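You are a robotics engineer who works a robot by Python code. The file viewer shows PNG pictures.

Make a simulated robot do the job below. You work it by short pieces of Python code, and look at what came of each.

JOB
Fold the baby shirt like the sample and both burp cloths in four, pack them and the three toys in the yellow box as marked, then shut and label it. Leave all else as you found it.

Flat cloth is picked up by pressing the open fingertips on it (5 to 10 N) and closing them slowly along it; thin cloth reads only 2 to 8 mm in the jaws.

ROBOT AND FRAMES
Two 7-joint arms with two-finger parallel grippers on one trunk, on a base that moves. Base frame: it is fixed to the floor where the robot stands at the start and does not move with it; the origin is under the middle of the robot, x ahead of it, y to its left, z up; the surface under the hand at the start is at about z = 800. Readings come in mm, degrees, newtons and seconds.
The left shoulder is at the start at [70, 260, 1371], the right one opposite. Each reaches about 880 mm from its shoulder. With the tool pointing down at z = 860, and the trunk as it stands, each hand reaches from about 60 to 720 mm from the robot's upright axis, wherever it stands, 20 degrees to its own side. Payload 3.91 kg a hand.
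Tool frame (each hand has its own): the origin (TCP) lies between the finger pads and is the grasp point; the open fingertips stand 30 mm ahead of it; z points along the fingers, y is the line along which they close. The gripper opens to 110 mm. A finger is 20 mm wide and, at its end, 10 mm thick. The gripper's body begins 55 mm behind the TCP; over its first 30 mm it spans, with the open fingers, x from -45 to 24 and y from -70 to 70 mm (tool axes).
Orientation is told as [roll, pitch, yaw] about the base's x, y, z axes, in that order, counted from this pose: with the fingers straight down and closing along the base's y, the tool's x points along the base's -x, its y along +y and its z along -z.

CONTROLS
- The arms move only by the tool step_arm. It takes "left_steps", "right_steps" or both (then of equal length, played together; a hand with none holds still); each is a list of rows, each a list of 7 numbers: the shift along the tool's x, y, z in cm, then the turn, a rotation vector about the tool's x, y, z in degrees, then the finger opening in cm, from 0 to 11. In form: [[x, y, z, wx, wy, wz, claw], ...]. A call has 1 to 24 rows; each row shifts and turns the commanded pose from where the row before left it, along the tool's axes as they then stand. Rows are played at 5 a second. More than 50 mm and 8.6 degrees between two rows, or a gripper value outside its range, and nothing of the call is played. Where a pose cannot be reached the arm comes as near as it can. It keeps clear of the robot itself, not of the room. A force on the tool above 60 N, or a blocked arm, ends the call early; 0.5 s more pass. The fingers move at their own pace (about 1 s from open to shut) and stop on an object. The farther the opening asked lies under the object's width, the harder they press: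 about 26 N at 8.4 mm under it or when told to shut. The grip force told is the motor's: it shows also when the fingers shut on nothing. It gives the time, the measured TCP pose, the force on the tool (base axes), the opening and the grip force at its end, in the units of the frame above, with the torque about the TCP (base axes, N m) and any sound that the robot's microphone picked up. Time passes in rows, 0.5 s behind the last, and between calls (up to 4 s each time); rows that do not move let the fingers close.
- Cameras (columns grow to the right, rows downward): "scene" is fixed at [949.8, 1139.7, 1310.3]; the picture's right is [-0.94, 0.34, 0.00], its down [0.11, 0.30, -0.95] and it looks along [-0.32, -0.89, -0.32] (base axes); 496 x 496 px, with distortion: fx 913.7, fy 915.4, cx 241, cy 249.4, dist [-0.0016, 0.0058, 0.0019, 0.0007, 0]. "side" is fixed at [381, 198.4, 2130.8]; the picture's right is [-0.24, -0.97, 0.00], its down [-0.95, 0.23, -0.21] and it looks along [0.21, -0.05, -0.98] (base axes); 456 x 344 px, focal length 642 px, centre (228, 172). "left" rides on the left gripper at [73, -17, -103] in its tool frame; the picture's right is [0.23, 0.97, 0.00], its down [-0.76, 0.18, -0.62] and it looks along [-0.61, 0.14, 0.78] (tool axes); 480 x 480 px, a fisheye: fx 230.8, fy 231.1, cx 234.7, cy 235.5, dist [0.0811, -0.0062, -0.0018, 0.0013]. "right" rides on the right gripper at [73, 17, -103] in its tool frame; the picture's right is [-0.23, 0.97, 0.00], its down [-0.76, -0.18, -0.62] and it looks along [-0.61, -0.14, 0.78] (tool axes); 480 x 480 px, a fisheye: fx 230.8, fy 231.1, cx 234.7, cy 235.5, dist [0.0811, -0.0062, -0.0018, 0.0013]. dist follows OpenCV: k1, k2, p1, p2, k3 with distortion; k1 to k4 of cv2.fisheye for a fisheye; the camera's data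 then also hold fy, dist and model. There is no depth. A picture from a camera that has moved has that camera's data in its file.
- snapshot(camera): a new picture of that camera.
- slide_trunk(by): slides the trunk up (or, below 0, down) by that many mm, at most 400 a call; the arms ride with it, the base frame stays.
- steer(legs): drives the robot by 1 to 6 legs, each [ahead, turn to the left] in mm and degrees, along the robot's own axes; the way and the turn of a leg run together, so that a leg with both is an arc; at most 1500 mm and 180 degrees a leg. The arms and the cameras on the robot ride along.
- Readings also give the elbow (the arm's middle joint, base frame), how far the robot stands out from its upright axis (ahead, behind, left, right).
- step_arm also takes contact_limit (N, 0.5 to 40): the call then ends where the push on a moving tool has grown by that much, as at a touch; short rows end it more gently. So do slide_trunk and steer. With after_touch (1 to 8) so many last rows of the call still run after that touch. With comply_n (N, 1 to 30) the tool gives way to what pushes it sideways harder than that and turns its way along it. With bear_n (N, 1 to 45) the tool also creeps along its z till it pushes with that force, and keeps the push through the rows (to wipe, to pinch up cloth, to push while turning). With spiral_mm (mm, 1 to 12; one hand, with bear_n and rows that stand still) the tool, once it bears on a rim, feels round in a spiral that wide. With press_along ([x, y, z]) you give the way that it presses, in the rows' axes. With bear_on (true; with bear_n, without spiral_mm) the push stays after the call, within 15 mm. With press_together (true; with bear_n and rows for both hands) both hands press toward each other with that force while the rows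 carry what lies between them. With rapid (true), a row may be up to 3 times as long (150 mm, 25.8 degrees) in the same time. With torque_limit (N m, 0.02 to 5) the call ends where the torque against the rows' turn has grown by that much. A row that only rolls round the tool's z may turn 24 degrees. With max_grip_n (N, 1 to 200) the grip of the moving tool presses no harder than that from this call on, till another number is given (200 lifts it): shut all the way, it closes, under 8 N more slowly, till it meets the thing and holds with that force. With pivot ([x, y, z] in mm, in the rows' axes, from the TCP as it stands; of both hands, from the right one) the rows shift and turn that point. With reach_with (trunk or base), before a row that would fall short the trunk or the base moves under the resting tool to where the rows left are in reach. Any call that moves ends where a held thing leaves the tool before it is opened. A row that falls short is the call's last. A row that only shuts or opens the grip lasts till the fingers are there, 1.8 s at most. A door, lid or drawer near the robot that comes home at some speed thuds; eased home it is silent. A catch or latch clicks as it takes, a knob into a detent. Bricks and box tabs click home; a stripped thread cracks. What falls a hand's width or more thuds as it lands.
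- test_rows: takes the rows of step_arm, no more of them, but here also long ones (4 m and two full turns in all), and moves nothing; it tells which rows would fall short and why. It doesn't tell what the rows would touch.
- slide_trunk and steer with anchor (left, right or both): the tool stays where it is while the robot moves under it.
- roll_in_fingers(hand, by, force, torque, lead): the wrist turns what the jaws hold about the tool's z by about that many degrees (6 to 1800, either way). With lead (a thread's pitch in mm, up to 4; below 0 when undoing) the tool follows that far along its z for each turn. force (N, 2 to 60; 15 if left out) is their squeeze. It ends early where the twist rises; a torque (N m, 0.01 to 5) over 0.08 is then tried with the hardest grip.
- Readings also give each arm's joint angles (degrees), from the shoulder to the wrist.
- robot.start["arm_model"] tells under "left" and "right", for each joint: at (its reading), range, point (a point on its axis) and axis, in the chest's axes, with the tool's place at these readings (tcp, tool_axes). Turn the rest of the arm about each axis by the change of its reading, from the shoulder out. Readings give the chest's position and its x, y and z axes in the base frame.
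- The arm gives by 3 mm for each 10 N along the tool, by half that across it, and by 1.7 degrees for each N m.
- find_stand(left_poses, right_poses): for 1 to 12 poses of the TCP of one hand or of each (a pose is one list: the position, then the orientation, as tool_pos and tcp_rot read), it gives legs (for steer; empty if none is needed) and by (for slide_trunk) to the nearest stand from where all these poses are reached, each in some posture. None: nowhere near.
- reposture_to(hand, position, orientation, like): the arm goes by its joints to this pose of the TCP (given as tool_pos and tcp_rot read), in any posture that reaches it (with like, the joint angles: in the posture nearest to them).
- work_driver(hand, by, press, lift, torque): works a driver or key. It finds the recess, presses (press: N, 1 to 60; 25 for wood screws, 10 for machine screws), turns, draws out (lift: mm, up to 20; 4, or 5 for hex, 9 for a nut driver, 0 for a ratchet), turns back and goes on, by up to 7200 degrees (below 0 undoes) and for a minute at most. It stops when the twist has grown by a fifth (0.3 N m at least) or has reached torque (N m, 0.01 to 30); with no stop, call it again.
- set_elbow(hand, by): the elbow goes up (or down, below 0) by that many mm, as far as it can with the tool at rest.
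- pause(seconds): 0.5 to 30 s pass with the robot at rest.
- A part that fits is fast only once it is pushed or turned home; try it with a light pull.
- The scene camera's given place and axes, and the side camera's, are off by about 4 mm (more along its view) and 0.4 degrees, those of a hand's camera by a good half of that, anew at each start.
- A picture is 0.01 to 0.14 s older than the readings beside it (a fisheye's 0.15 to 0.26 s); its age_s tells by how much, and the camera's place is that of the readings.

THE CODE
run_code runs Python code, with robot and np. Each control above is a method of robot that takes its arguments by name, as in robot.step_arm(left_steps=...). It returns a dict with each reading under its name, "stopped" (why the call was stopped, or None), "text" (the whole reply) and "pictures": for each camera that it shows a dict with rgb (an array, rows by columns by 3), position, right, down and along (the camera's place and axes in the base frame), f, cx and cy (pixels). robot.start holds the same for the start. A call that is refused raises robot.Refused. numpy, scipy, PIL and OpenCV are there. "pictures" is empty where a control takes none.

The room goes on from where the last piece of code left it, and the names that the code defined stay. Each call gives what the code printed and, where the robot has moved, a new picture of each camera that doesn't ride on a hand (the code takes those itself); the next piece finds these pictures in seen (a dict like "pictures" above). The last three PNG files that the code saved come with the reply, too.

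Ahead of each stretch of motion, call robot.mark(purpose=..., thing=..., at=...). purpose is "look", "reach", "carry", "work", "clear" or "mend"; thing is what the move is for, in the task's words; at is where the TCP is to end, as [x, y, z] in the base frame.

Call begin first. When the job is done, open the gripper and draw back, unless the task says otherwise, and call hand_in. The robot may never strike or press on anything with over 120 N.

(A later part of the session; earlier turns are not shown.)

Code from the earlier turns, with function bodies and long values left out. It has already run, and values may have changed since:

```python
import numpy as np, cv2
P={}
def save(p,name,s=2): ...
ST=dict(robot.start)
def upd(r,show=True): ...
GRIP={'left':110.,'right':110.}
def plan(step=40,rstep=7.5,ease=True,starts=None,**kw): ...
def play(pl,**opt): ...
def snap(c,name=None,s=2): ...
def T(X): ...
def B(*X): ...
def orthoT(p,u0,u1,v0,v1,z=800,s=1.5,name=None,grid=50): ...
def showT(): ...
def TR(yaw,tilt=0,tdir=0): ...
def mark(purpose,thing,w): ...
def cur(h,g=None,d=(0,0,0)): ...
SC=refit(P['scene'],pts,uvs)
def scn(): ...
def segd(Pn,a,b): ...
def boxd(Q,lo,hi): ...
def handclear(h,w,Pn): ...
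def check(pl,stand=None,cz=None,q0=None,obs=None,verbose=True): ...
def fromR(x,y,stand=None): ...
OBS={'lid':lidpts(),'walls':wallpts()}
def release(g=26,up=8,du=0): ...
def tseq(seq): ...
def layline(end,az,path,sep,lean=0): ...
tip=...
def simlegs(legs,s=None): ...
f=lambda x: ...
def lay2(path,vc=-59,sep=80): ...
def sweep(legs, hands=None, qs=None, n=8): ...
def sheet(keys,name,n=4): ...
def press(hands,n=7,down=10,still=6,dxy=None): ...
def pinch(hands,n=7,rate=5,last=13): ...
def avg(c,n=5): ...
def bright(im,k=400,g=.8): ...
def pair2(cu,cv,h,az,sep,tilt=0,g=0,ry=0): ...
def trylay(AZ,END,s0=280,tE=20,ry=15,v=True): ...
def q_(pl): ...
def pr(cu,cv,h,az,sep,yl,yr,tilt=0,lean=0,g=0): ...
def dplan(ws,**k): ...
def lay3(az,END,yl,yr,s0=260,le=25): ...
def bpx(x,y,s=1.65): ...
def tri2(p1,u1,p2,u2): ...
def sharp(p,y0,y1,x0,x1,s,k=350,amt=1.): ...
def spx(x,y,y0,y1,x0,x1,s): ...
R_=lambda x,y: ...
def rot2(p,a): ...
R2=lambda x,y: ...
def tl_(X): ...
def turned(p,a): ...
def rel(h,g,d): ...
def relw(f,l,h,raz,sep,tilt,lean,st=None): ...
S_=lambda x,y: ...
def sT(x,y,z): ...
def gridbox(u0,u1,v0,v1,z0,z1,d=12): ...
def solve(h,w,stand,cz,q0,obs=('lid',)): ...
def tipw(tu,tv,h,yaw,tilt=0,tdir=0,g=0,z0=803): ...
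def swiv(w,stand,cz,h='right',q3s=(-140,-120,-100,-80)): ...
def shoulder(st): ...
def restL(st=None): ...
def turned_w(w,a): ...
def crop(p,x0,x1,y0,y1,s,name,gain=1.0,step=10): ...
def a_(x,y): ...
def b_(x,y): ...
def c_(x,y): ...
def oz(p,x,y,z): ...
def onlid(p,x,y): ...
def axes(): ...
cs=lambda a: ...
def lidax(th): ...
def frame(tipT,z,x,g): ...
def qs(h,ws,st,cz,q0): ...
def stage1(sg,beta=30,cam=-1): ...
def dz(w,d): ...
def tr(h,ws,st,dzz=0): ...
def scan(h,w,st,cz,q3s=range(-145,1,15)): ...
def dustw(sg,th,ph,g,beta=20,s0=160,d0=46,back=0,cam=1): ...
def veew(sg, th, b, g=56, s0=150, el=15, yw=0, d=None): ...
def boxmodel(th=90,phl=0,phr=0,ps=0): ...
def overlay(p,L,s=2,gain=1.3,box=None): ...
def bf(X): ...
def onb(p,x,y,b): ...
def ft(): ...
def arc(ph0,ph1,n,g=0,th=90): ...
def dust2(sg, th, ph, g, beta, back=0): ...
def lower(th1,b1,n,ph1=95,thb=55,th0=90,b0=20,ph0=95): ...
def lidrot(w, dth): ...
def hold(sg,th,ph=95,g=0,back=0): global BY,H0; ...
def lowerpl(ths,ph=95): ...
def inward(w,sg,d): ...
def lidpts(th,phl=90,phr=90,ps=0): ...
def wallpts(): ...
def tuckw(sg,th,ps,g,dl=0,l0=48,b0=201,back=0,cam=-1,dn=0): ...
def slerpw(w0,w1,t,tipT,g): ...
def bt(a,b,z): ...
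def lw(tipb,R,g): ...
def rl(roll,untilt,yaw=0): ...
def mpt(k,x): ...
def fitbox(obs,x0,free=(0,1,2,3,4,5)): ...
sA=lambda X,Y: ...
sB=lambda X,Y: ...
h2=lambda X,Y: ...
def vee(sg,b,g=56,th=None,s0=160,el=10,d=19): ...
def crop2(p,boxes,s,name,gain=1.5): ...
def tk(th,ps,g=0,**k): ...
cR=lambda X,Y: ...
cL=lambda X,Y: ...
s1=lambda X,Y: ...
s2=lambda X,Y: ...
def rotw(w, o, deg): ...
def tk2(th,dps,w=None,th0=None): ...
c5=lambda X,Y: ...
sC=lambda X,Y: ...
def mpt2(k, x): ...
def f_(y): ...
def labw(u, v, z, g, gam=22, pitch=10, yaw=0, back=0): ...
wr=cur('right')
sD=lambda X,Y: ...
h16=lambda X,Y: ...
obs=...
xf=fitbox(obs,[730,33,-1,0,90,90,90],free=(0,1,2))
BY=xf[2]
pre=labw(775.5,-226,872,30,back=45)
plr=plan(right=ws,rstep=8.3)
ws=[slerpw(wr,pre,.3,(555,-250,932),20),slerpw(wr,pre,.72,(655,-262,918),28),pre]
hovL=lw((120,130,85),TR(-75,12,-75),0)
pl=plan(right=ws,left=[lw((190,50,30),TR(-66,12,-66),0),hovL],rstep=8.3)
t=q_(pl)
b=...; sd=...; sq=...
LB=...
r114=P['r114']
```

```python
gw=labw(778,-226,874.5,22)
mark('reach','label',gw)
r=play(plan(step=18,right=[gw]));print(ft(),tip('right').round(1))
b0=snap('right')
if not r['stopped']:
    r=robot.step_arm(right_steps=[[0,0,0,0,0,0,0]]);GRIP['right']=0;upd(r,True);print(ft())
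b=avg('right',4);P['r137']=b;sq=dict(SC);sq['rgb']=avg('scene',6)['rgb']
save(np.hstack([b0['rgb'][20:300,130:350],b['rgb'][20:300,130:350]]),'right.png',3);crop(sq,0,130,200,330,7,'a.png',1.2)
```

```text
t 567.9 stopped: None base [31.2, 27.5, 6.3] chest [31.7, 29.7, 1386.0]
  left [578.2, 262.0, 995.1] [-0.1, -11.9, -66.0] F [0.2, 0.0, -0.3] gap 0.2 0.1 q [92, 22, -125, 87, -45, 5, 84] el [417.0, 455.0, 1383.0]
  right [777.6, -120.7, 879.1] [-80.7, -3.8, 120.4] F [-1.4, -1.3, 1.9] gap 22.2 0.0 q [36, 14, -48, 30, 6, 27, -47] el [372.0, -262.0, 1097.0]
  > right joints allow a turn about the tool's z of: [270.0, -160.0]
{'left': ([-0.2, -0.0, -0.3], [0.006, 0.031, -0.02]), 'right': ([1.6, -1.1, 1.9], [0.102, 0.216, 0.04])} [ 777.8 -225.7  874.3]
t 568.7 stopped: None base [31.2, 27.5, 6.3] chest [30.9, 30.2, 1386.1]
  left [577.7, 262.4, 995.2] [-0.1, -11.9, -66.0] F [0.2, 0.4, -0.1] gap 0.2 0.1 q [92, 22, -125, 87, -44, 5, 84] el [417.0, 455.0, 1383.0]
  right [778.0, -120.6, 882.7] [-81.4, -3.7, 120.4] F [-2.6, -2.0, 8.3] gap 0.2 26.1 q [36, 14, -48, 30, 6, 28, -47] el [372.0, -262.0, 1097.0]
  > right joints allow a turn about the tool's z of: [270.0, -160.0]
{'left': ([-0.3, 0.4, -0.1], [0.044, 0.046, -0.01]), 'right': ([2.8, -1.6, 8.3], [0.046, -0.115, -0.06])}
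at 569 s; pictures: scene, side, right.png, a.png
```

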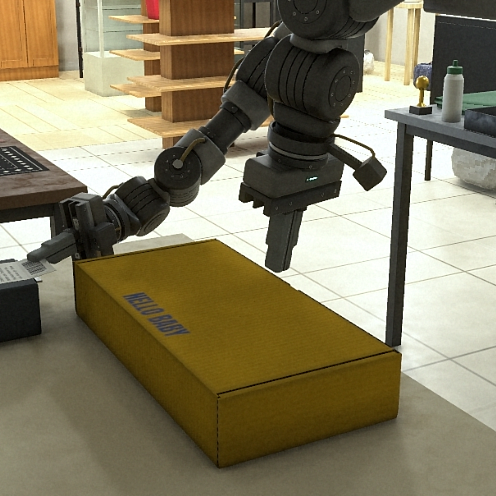

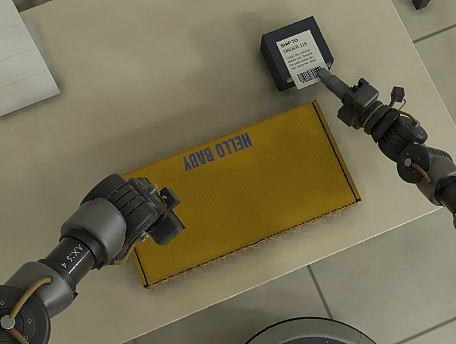

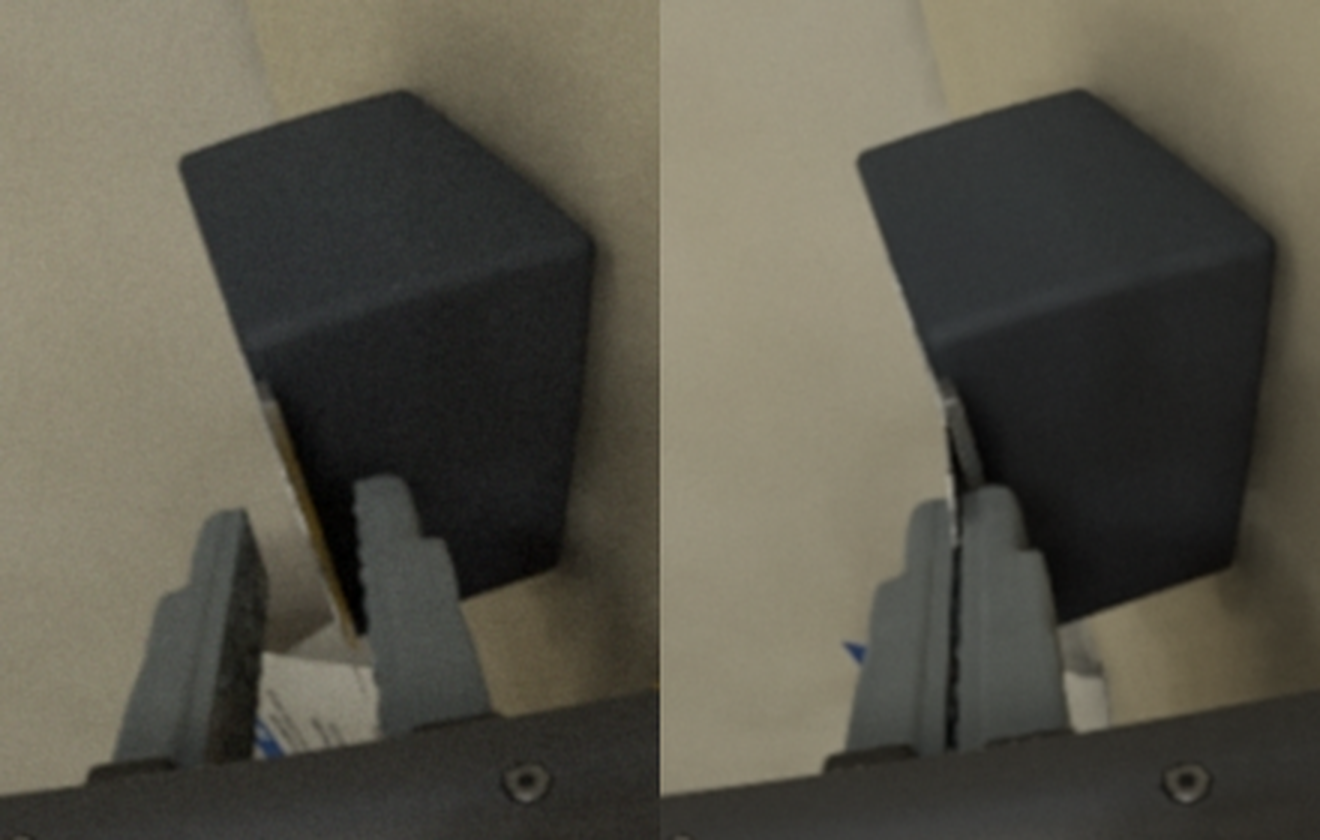

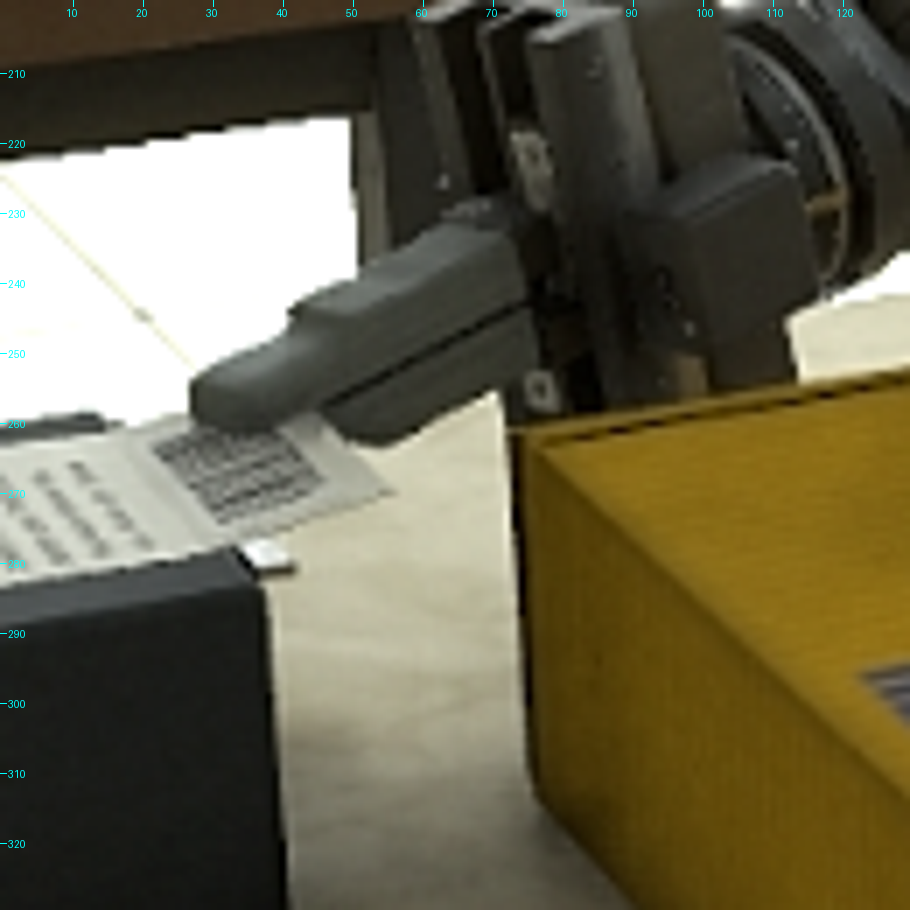

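```python
rows=[labw(778-du,-226,874.5+dz_,0) for du,dz_ in((0,5),(1,10),(3,16),(6,23),(10,31),(14,40))]
mark('work','label',rows[-1])
r=play({'right':rows},contact_limit=20);print(ft(),tip('right').round(1))
b=avg('right',4);P['r138']=b;sq=dict(SC);sq['rgb']=avg('scene',6)['rgb'];sd=avg('side',5)
save(b['rgb'][0:300,100:380],'right.png',3);crop(sq,0,130,180,330,6,'a.png',1.2);crop(sd,240,380,0,130,7,'b.png',1.2)
```

```text
t 571.3 stopped: None base [31.2, 27.5, 6.3] chest [31.8, 29.9, 1386.0]
  left [578.3, 262.4, 995.3] [-0.1, -11.9, -66.0] F [0.1, 0.3, 0.1] gap 0.2 0.1 q [92, 22, -125, 87, -45, 5, 84] el [417.0, 455.0, 1383.0]
  right [764.1, -122.7, 916.1] [-79.8, -3.7, 120.4] F [-1.3, -1.4, 1.9] gap 0.2 25.8 q [31, 22, -48, 53, 5, 13, -46] el [345.0, -320.0, 1089.0]
  > right joints allow a turn about the tool's z of: [360.0, -200.0]
{'left': ([-0.1, 0.3, 0.1], [0.036, 0.035, -0.02]), 'right': ([1.5, -1.2, 1.9], [0.093, 0.205, 0.06])} [ 764.1 -225.6  910.8]
at 571 s; pictures: scene, side, right.png, a.png, b.png
```

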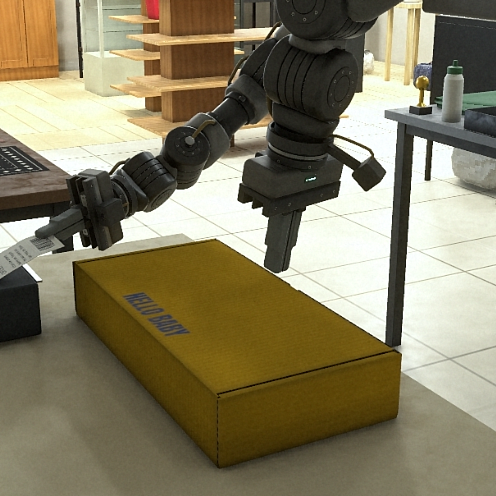

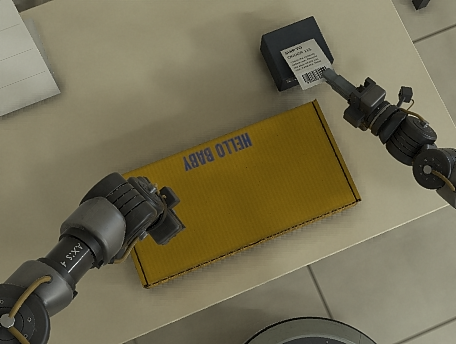

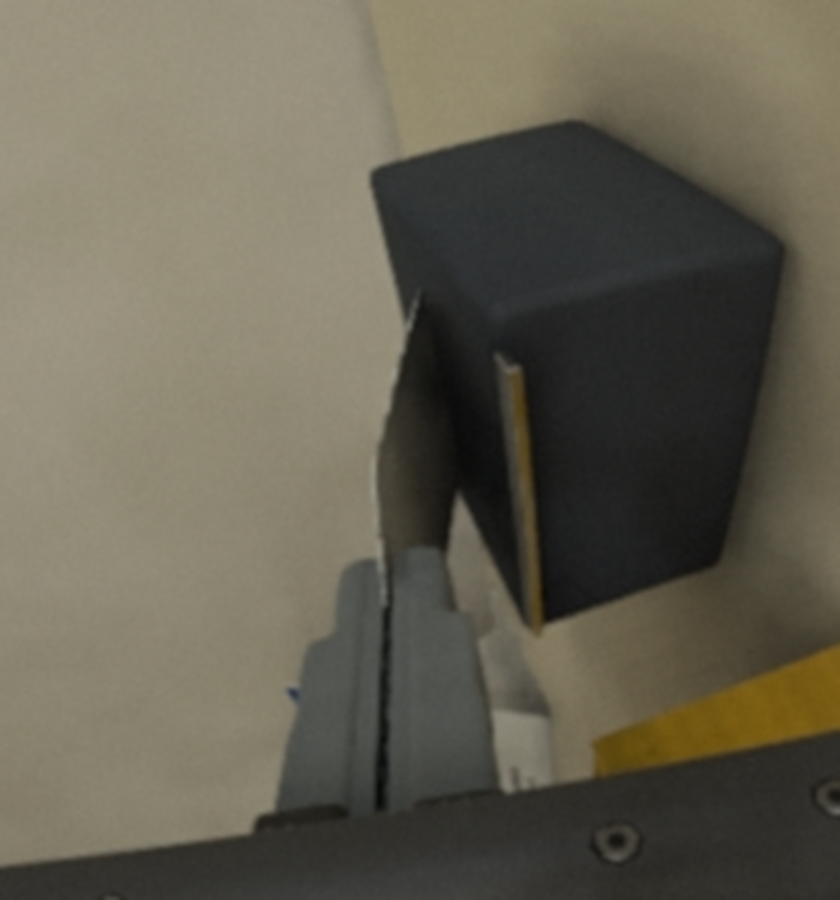

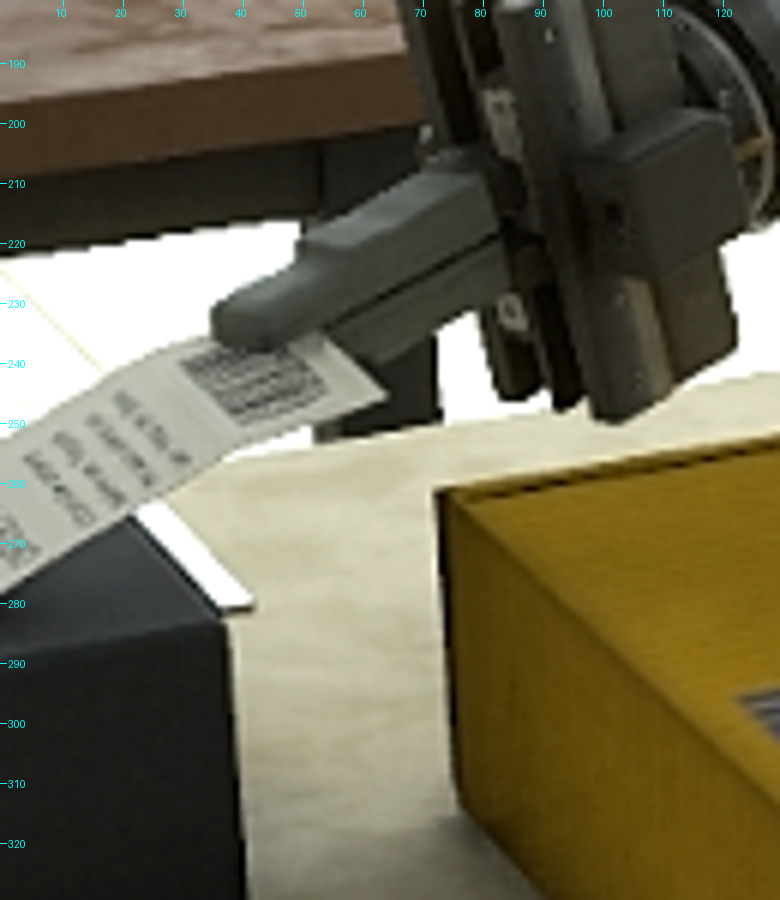

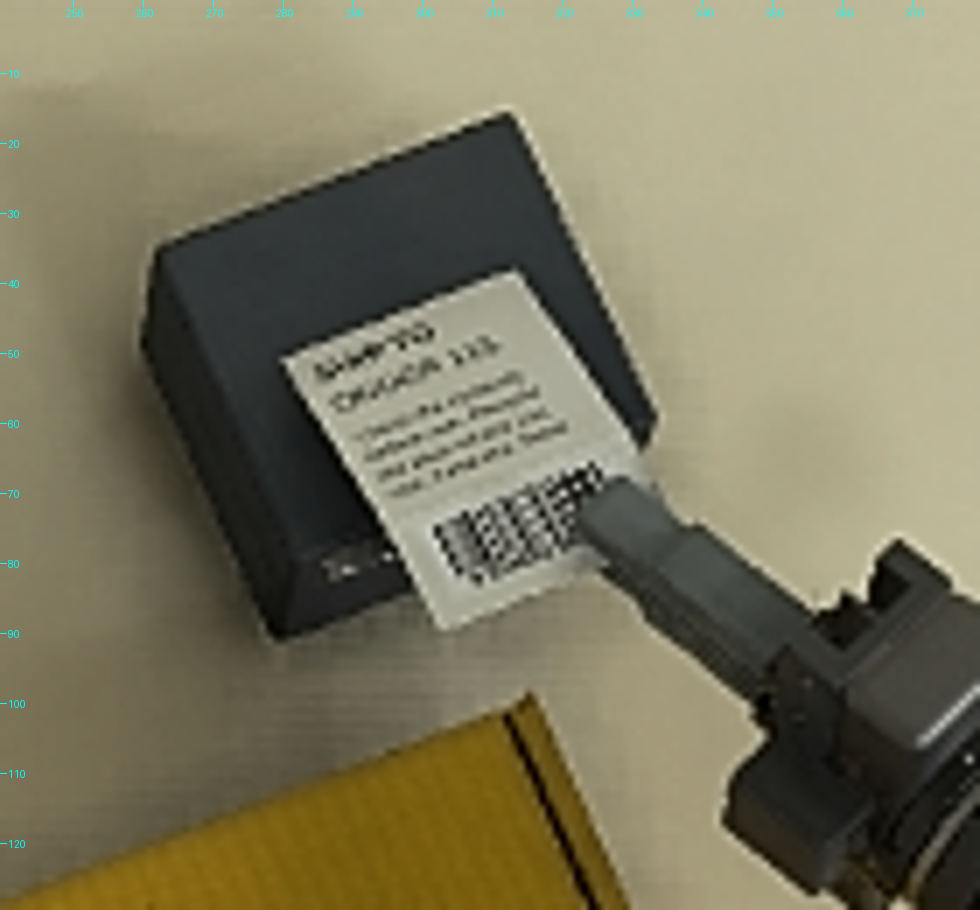

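```python
ws=[labw(758,-222,962,0),labw(690,-130,975,0,yaw=-.3),labw(612,-10,968,0,yaw=-.6),labw(590,18,955,0,yaw=-.6)]
pl=plan(right=ws,step=32);t=q_(pl);print(len(pl['right']),t);check(pl)
if 'every row' in t:
    mark('carry','label',labw(577,18,894,0))
    r=play(pl);print(ft(),tip('right').round(1))
    robot.pause(seconds=0.5) if False else None
    b=avg('right',4);a=avg('left',4);sq=dict(SC);sq['rgb']=avg('scene',6)['rgb'];sd=avg('side',5)
    P['r139']=b;P['l139']=a;P['sc139']=sq;P['s139']=sd
    save(a,'left.png',1.8);crop(sq,130,330,160,340,5,'a.png',1.4,20);crop(sd,170,330,130,270,6,'b.png',1.2)
```

```text
12 every row is in reach
right err 0 {'lid': (23, 'body', 11), 'walls': (26, 'body', 11), 'disp': (44, 'fing', 0), 'table': (78, 'body', 0)} q [11, 9, -58, 91, 31, -16, -73] elbow [ 180. -280. 1018.]
t 574.0 stopped: None base [31.2, 27.5, 6.3] chest [31.6, 30.3, 1386.0]
  left [578.1, 262.7, 995.3] [-0.1, -11.9, -66.0] F [0.2, 0.2, -0.1] gap 0.2 0.0 q [92, 22, -125, 87, -45, 5, 84] el [417.0, 455.0, 1383.0]
  right [554.8, 91.1, 960.5] [-80.6, -3.8, 119.8] F [-1.2, -1.3, 2.0] gap 0.2 25.3 q [10, 10, -57, 92, 30, -16, -73] el [218.0, -250.0, 1018.0]
  > right joints allow a turn about the tool's z of: [150.0, -140.0]
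{'left': ([-0.2, 0.2, -0.1], [0.024, 0.044, -0.02]), 'right': ([1.4, -1.1, 2.0], [0.11, 0.227, 0.04])} [589.7  17.1 955.6]
at 574 s; pictures: scene, side, left.png, a.png, b.png
```

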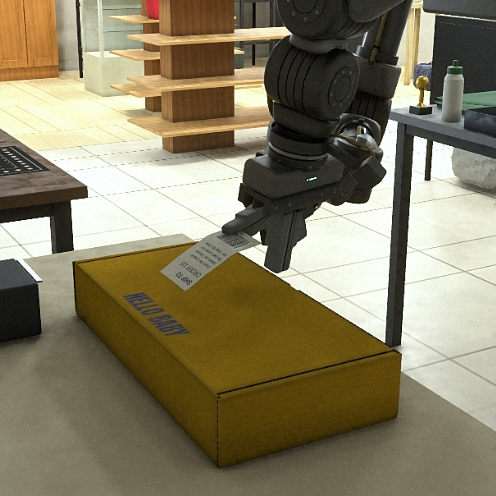

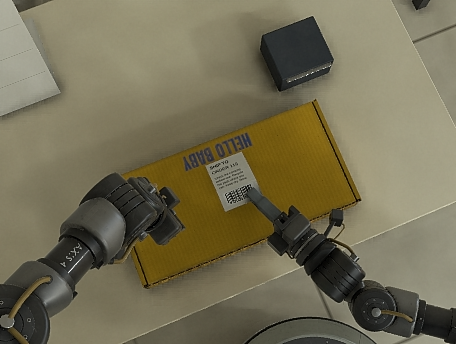

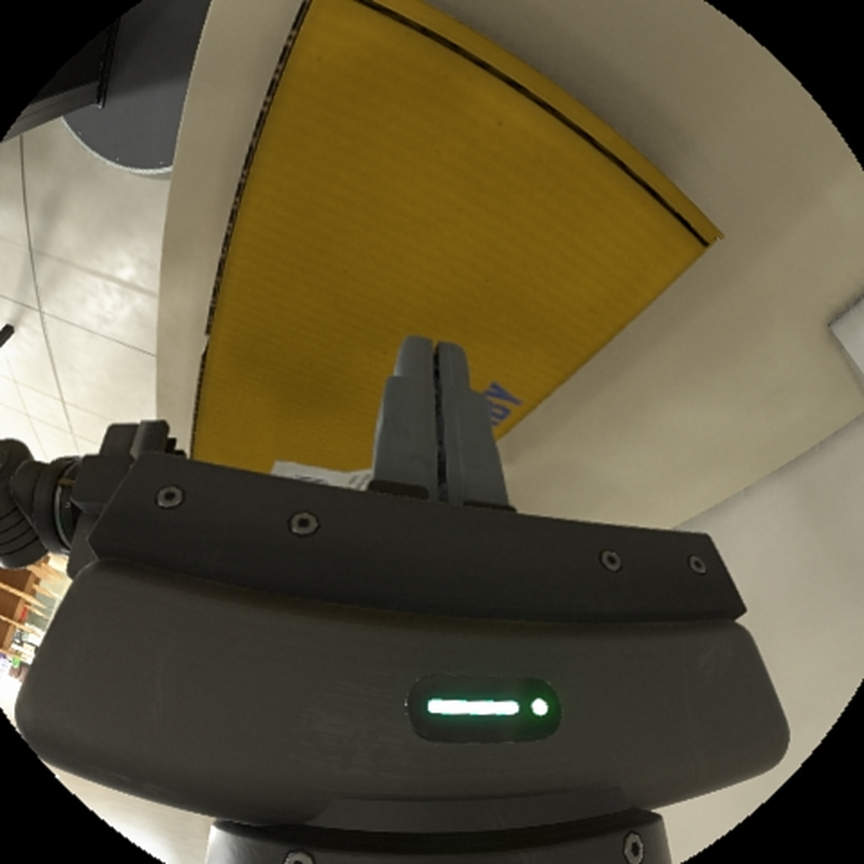

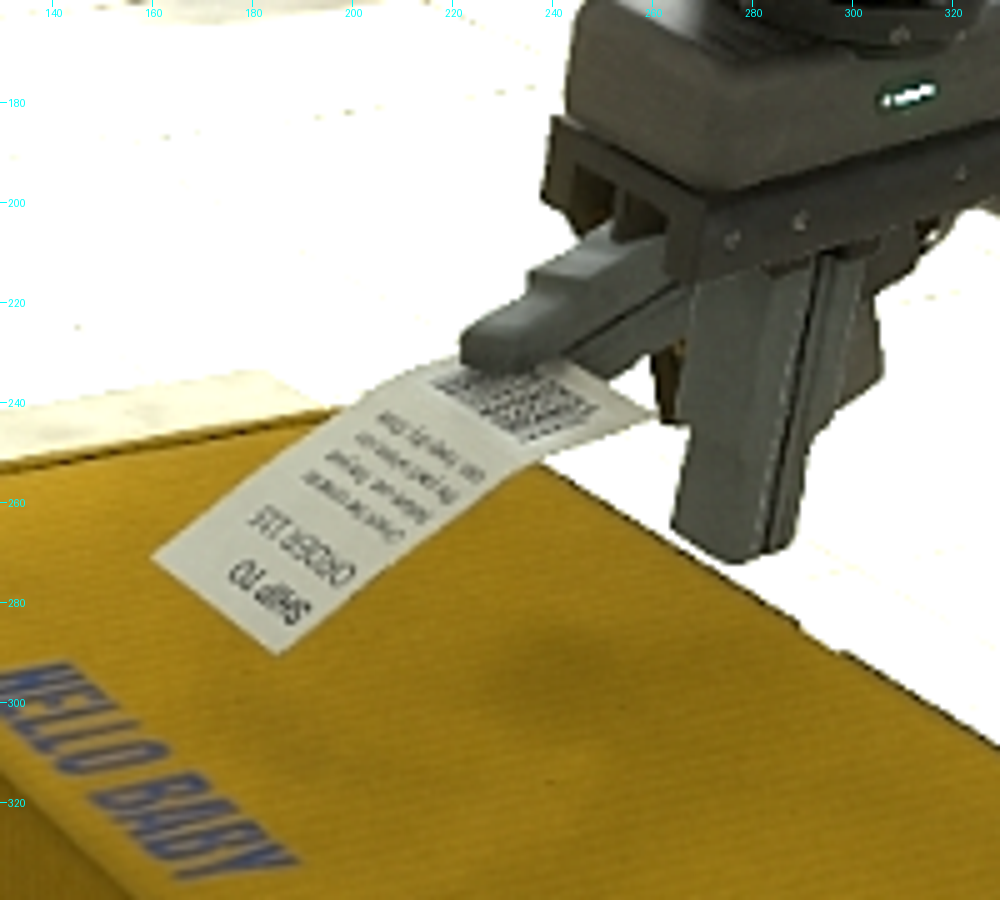

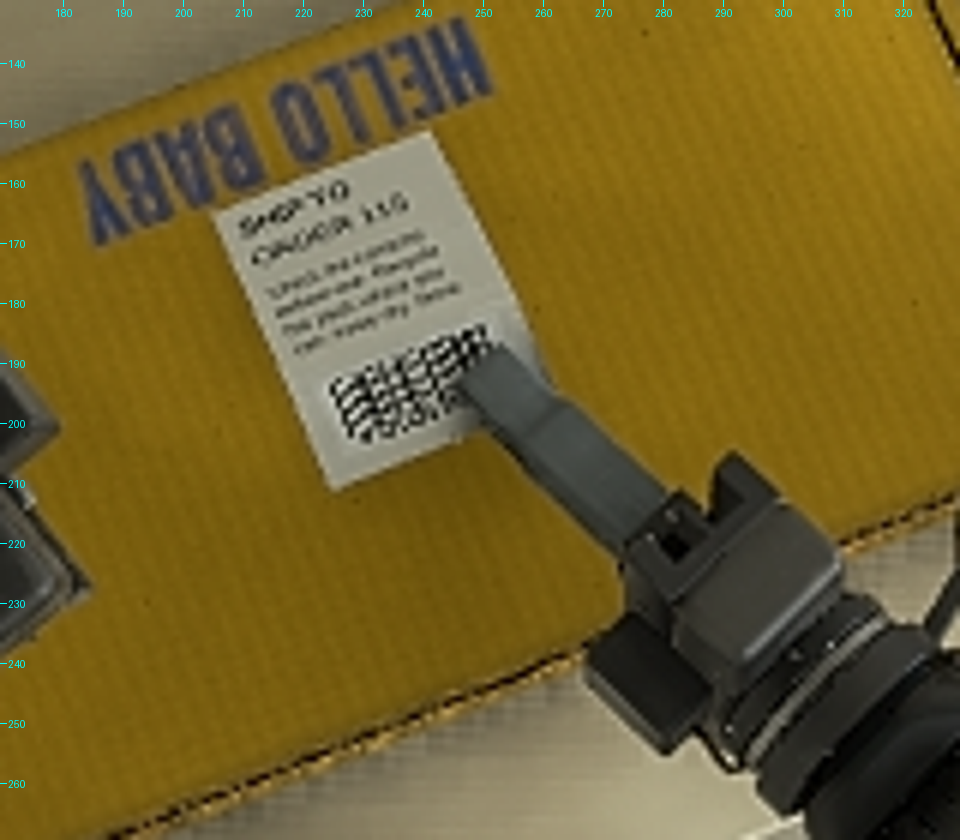

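```python
sa=lambda X,Y:(130+X/5-.5,160+Y/5-.5);sb=lambda X,Y:(170+X/6-.5,130+Y/6-.5)
sdc=dict(sd);sdc['position']=np.array(sd['position'])-B(-0.6,7.1,0)
cor={}
for k,(x_,y_) in dict(farL=(sa(280,656),sb(211,210)),farR=(sa(151,557),sb(431,130)),nearL=(sa(658,414),sb(333,492))).items():
    X,e=tri2(sq,x_,sdc,y_);cor[k]=X;print(k,X,e,bf(X).round(1))
d=cor['farL']-cor['farR'];print('far edge',np.linalg.norm(d).round(1),np.degrees(np.arctan2(-d[0],d[1])).round(1))
d=cor['farL']-cor['nearL'];print('left edge',np.linalg.norm(d).round(1),np.degrees(np.arctan2(d[1],d[0])).round(1),'box',BY)
print('lid centre',bt(108.5,0,0))
p2=dict(sdc);orthoT(p2,490,750,-210,280,z=882,s=2.4,name='o.png',grid=50)
```

```text
farL [680.   67.6 916.5] 3.1 [51.2 33.3 34.5]
farR [678.2  -8.9 916.2] 1.2 [ 51.8 -43.2  34.2]
nearL [575.1  67.8 959.9] 0.5 [156.1  31.9  77.9]
far edge 76.5 -1.3
left edge 113.5 -0.1 box -0.906527336686356
lid centre [622.15442941  35.16462587 882.        ]
at 574 s; pictures: o.png
```

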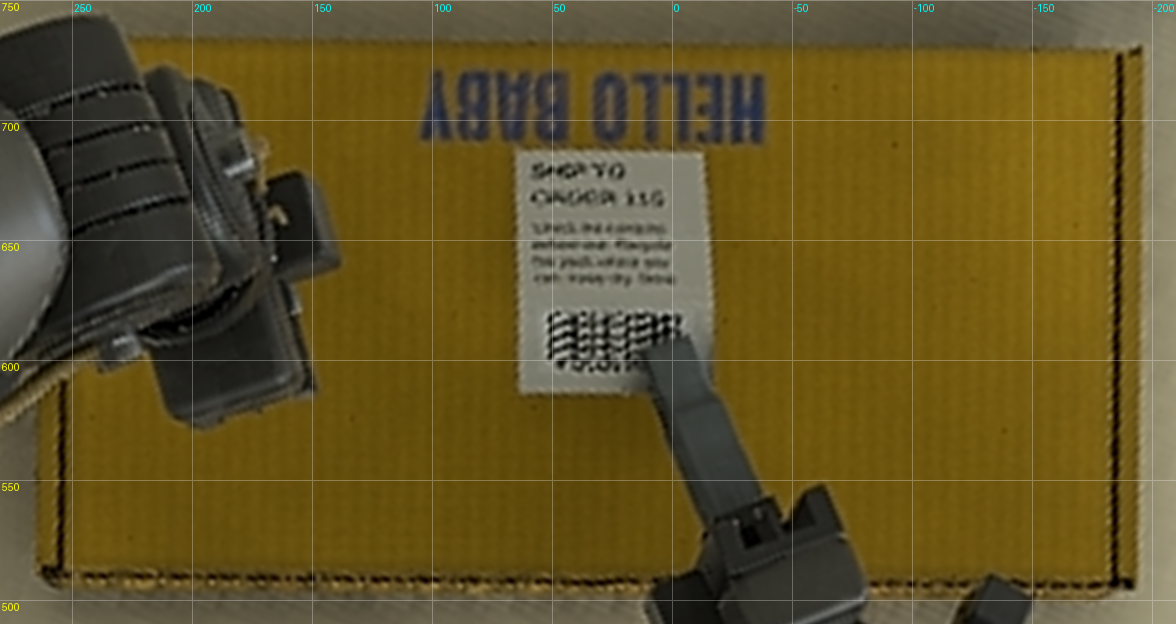

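```python
V_=21.5
path=[(588.5,20,948),(587,V_,936),(586.7,V_,926),(586.2,V_,920),(583.5,V_,914),(581,V_,908),(579,V_,902),(578.2,V_,897.5),(577.8,V_,894.5)]
rr_=[labw(u,v,z,0,yaw=-.9) for u,v,z in path]
RP=TR(-70,5,-40)
wl0=cur('left');wl1=lw((73,0,22),RP,0);t0_=bf(tip('left'))
fr=[.04,.14,.3,.48,.66,.82,.93,.99,1];zz=[85,84,81,76,68,57,44,31,22]
ll_=[slerpw(wl0,wl1,x_,bt(t0_[0]+(73-t0_[0])*x_,t0_[1]*(1-x_),z_),0) for x_,z_ in zip(fr,zz)]
pl={'left':ll_,'right':rr_};t=q_({'left':ll_+[lw((73,0,-4),RP,0)],'right':rr_+rr_[-1:]});print(t)
print([round(min(handclear('right',w,OBS['walls']).values())) for w in rr_],[round(handclear('right',w,OBS['lid'])['body']) for w in rr_])
if 'every row' in t:
    mark('carry','label',rr_[-1])
    r=play(pl);print(ft(),tip('right').round(1),bf(tip('left')).round(1))
    b=avg('right',4);a=avg('left',4);sq=dict(SC);sq['rgb']=avg('scene',6)['rgb']
    P['r140']=b;P['l140']=a;P['sc140']=sq
    save(a,'left.png',1.8);crop(sq,130,330,200,360,5,'a.png',1.4,20);save(b['rgb'][0:300,100:380],'right.png',2.5)
```

```text
every row is in reach
[19, 7, 0, 0, 0, 0, 0, 0, 0] [16, 5, 0, 0, 0, 0, 0, 0, 0]
t 576.4 stopped: None base [31.1, 27.5, 6.3] chest [31.8, 29.9, 1387.3]
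  left [642.6, 134.4, 934.4] [2.3, -4.5, -61.7] F [0.4, 0.2, 0.3] gap 0.2 0.1 q [81, -8, -126, 45, -53, 14, 85] el [442.0, 260.0, 1309.0]
  right [542.5, 93.6, 898.9] [-81.0, -4.0, 119.5] F [-1.3, -1.3, 2.0] gap 0.2 25.5 q [8, 7, -58, 79, 31, -4, -70] el [204.0, -231.0, 1015.0]
  > left joints allow a turn about the tool's z of: [270.0, -220.0]
  > right joints allow a turn about the tool's z of: [130.0, -150.0]
{'left': ([-0.4, 0.1, 0.3], [0.002, 0.061, -0.02]), 'right': ([1.5, -1.1, 2.0], [0.102, 0.216, 0.04])} [578.   21.3 894.2] [73.2 -0.8 22.5]
at 576 s; pictures: scene, side, left.png, a.png, right.png
```

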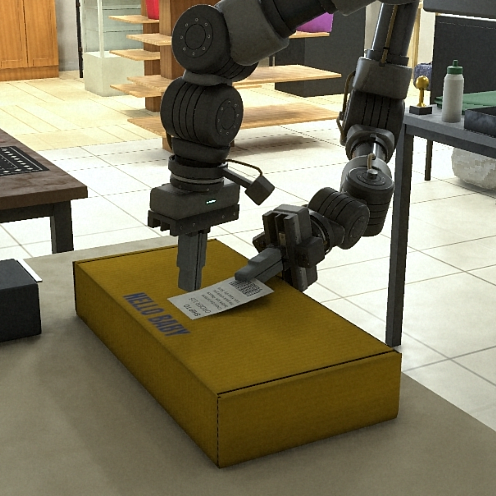

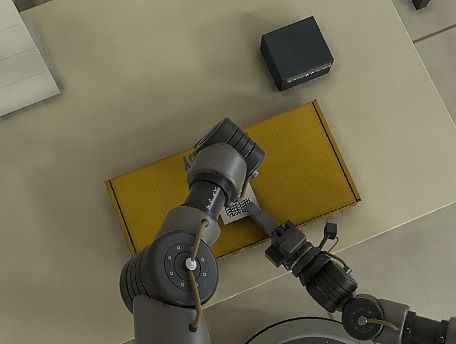

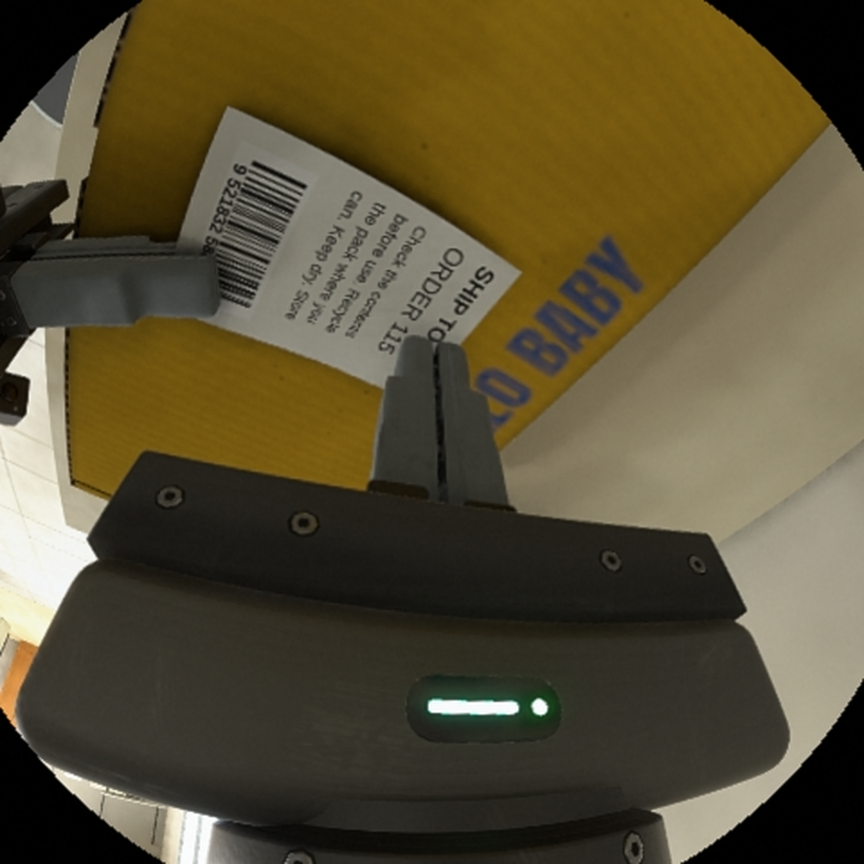

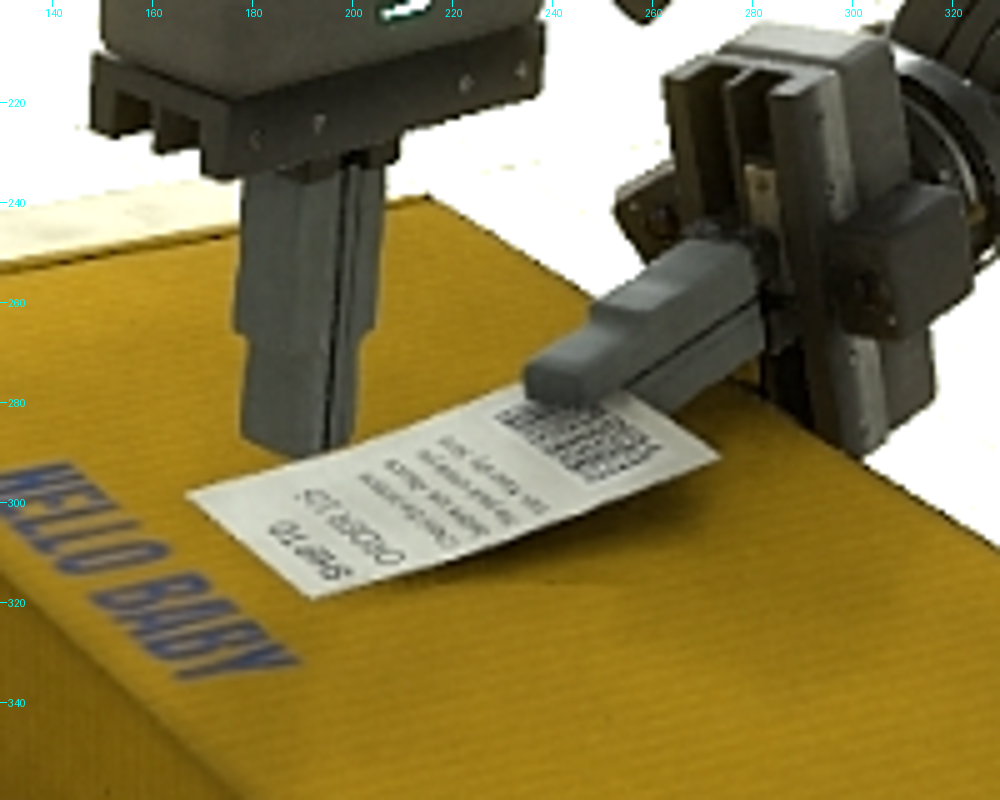

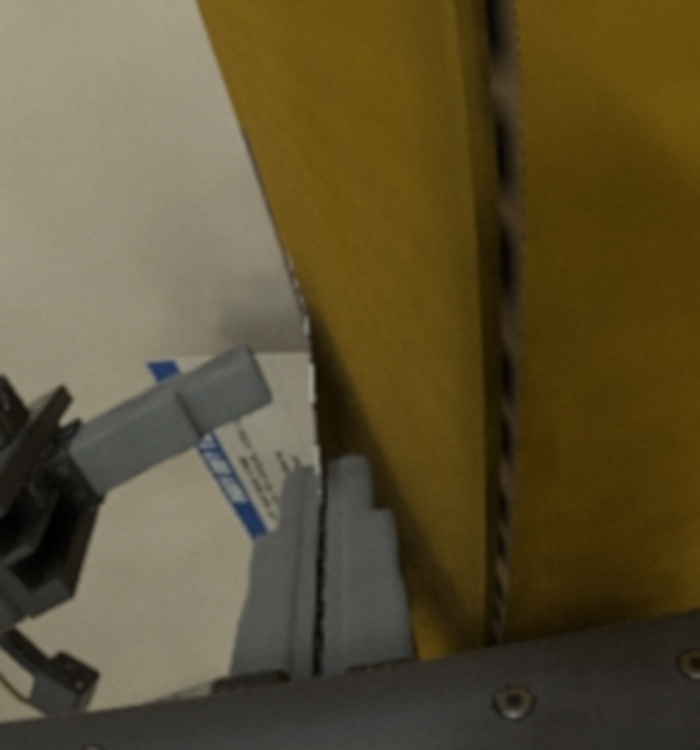

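```python
h18=lambda X,Y:(X/1.8-.5,Y/1.8-.5);sa=lambda X,Y:(130+X/5-.5,200+Y/5-.5)
for k,(x_,y_) in dict(farL=(sa(312,599),h18(521,272)),nearL=(sa(722,456),h18(229,106))).items():
    X,e=tri2(sq,x_,a,y_);cor[k]=X;print(k,X,e,bf(X).round(1))
print('farR',bf(oz(sq,*sa(186,495),882.5)).round(1),'farL',bf(oz(sq,*sa(312,599),882.5)).round(1),bf(oz(a,*h18(521,272),882.5)).round(1))
orthoT(a,495,745,-60,150,z=883,s=3.5,name='o.png',grid=25)
```

```text
farL [674.7  75.1 881.6] 1.4 [56.6 40.8 -0.4]
nearL [562.   77.1 897.4] 0.5 [169.3  41.   15.4]
farR [ 55.9 -30.9   0.5] farL [55.8 43.8  0.5] [56.3 40.5  0.5]
at 576 s; pictures: o.png
```

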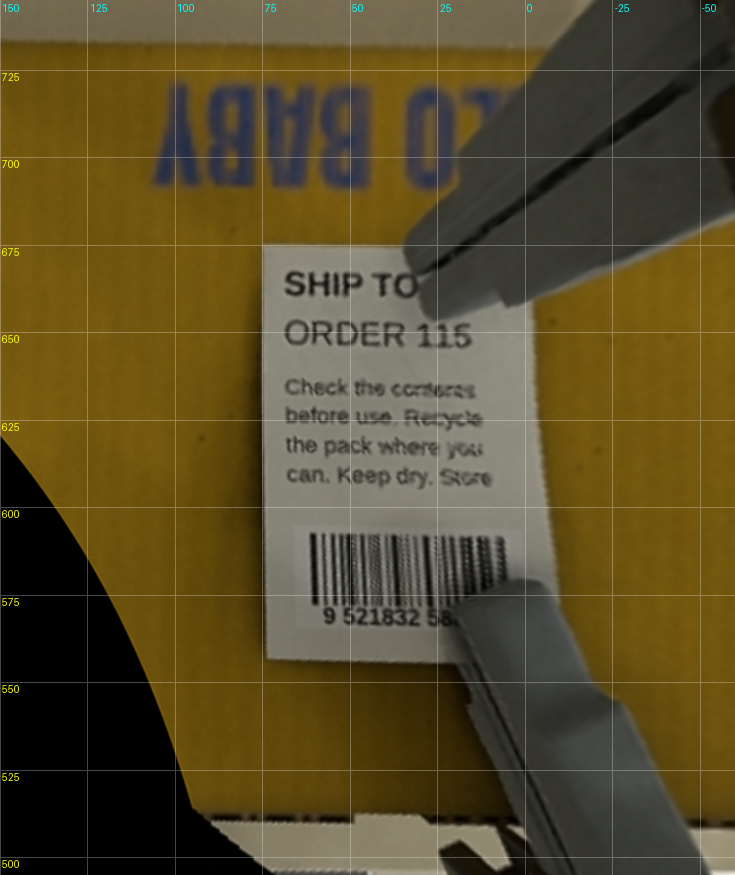

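```python
mark('work','label',lw((74,2,0),RP,0))
r=play({'left':[lw((74,2,z_),RP,0) for z_ in(14,8,4,1,-2,-5)]},contact_limit=7);print(ft(),bf(tip('left')).round(1))
w=cur('right');up_=(w[0]+np.array([0,0,7.5]),w[1],12.5)
if r['stopped'] or ST['left_force'][2]>2:
    outs=[(w[0]+np.array([0,0,5.]),w[1],0),up_,up_]+[(up_[0]-d_*w[1][:,2]+[0,0,z_],w[1],12.5) for d_,z_ in((8,-1),(20,-2),(34,-2),(50,0))]
    mark('clear','label',outs[-1])
    r=play({'right':outs});print(ft(),tip('right').round(1))
a=avg('left',4);sq=dict(SC);sq['rgb']=avg('scene',6)['rgb'];b=avg('right',3)
save(a,'left.png',1.6);crop(sq,130,330,200,360,5,'a.png',1.4,20);save(b['rgb'][0:300,100:380],'right.png',2.5)
```

```text
t 578.4 stopped: stopped in row 6 (left hand): the force on the tool changed by as much as was asked; the commanded pose now lies on the row's line, as far along as the tool got base [31.2, 27.5, 6.3] chest [31.7, 30.1, 1387.2]
  left [641.0, 137.4, 912.4] [2.7, -4.1, -61.2] F [0.1, 0.2, 0.2] gap 0.2 0.0 q [77, -9, -124, 40, -54, 13, 81] el [435.0, 252.0, 1286.0]
  right [542.9, 93.6, 899.3] [-81.0, -4.0, 119.5] F [-1.3, -1.4, 1.8] gap 0.2 25.4 q [8, 7, -58, 79, 31, -4, -70] el [204.0, -231.0, 1015.0]
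  > left joints allow a turn about the tool's z of: [270.0, -220.0]
  > stopped in row 6 (left hand): the force on the tool changed by as much as was asked; the commanded pose now lies on the row's line, as far along as the tool got
{'left': ([-0.1, 0.2, 0.2], [0.026, 0.034, -0.01]), 'right': ([1.5, -1.2, 1.8], [0.083, 0.203, 0.05])} [74.2  2.7  0.5]
t 580.4 stopped: None base [31.2, 27.5, 6.3] chest [32.0, 30.1, 1387.3]
  left [641.2, 137.4, 912.3] [2.7, -4.1, -61.2] F [-0.2, -0.1, 0.6] gap 0.4 0.8 q [77, -9, -124, 40, -54, 13, 81] el [435.0, 253.0, 1286.0]
  right [500.2, 69.0, 914.2] [-81.0, -4.0, 119.5] F [-1.3, -1.4, 2.0] gap 12.1 0.0 q [3, 12, -59, 90, 34, -7, -74] el [171.0, -267.0, 1013.0]
  > right joints allow a turn about the tool's z of: [180.0, -120.0]
{'left': ([0.2, -0.1, 0.6], [0.041, 0.066, -0.01]), 'right': ([1.5, -1.2, 2.0], [0.09, 0.224, 0.05])} [532.5   3.4 909.5]
at 580 s; pictures: scene, side, left.png, a.png, right.png
```

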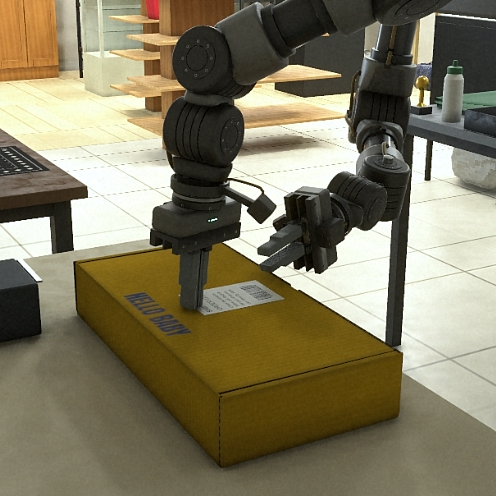

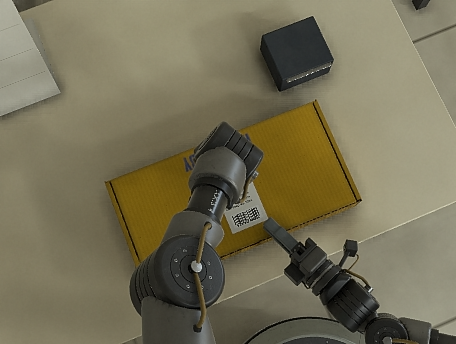

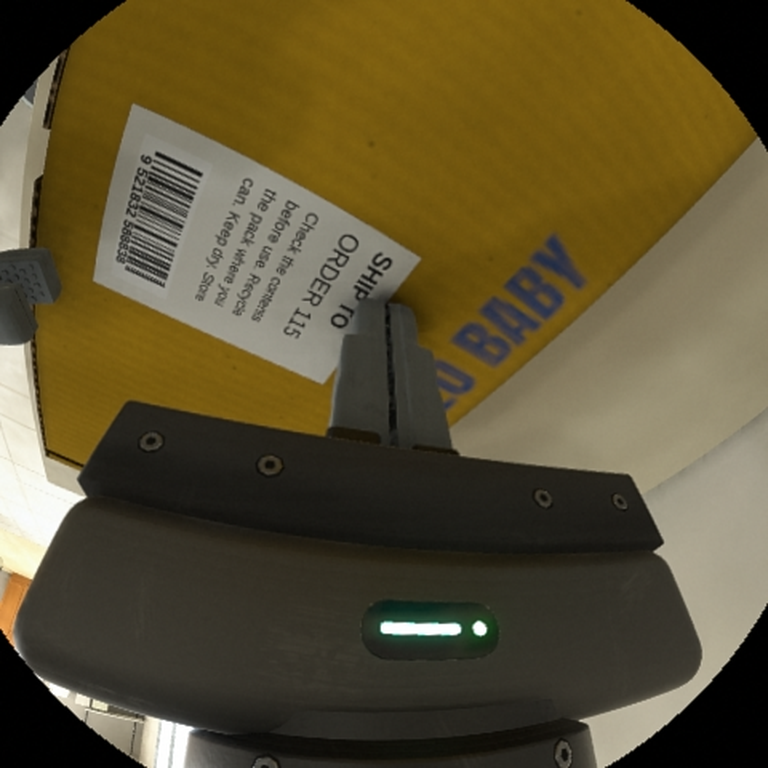

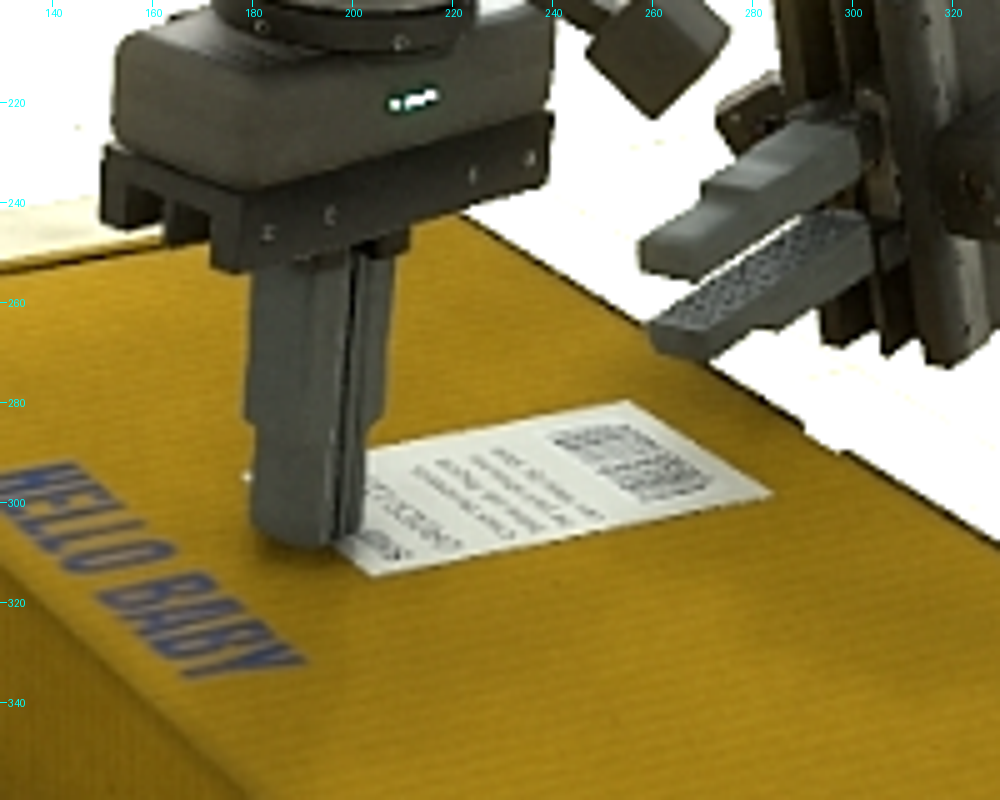

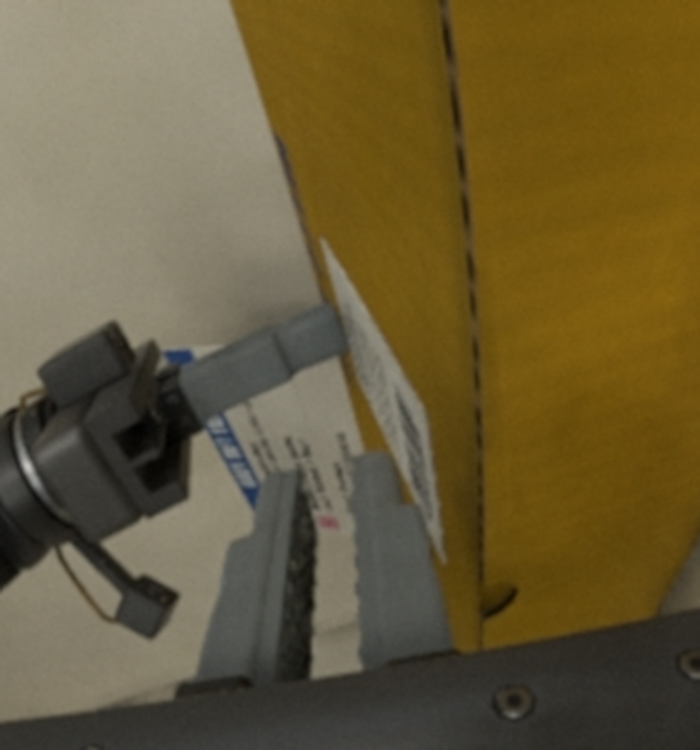

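```python
sd=avg('side',6);sdc=dict(sd);sdc['position']=np.array(sd['position'])-B(-0.6,7.1,0)
P['l141']=a;P['sc141']=sq
c_={k:oz(a,*h16(*x_),882.5) for k,x_ in dict(farL=(421,260),nearL=(133,103),nearR=(93,281),farR=(323,385)).items()}
for k,X in c_.items(): print(k,X,bf(X).round(1))
for k,x_ in dict(farL=(372,576),nearL=(773,494),nearR=(628,400),farR=(243,477)).items(): print('scene',k,bf(oz(sq,*sa(*x_),882.5)).round(1))
orthoT(a,495,745,-60,150,z=882.5,s=3.5,name='o.png',grid=25)
orthoT(sdc,490,750,-210,280,z=882,s=2.4,name='b.png',grid=50)
```

```text
farL [655.4  67.7 882.5] [75.8 33.1  0.5]
nearL [541.4  68.8 882.5] [189.8  32.4   0.5]
nearR [540.9  -7.3 882.5] [189.1 -43.7   0.5]
farR [655.1  -8.4 882.5] [ 74.9 -43.    0.5]
scene farL [74.6 37.7  0.5]
scene nearL [187.1  36.6   0.5]
scene nearR [186.9 -38.9   0.5]
scene farR [ 73.6 -35.5   0.5]
at 580 s; pictures: o.png, b.png
```

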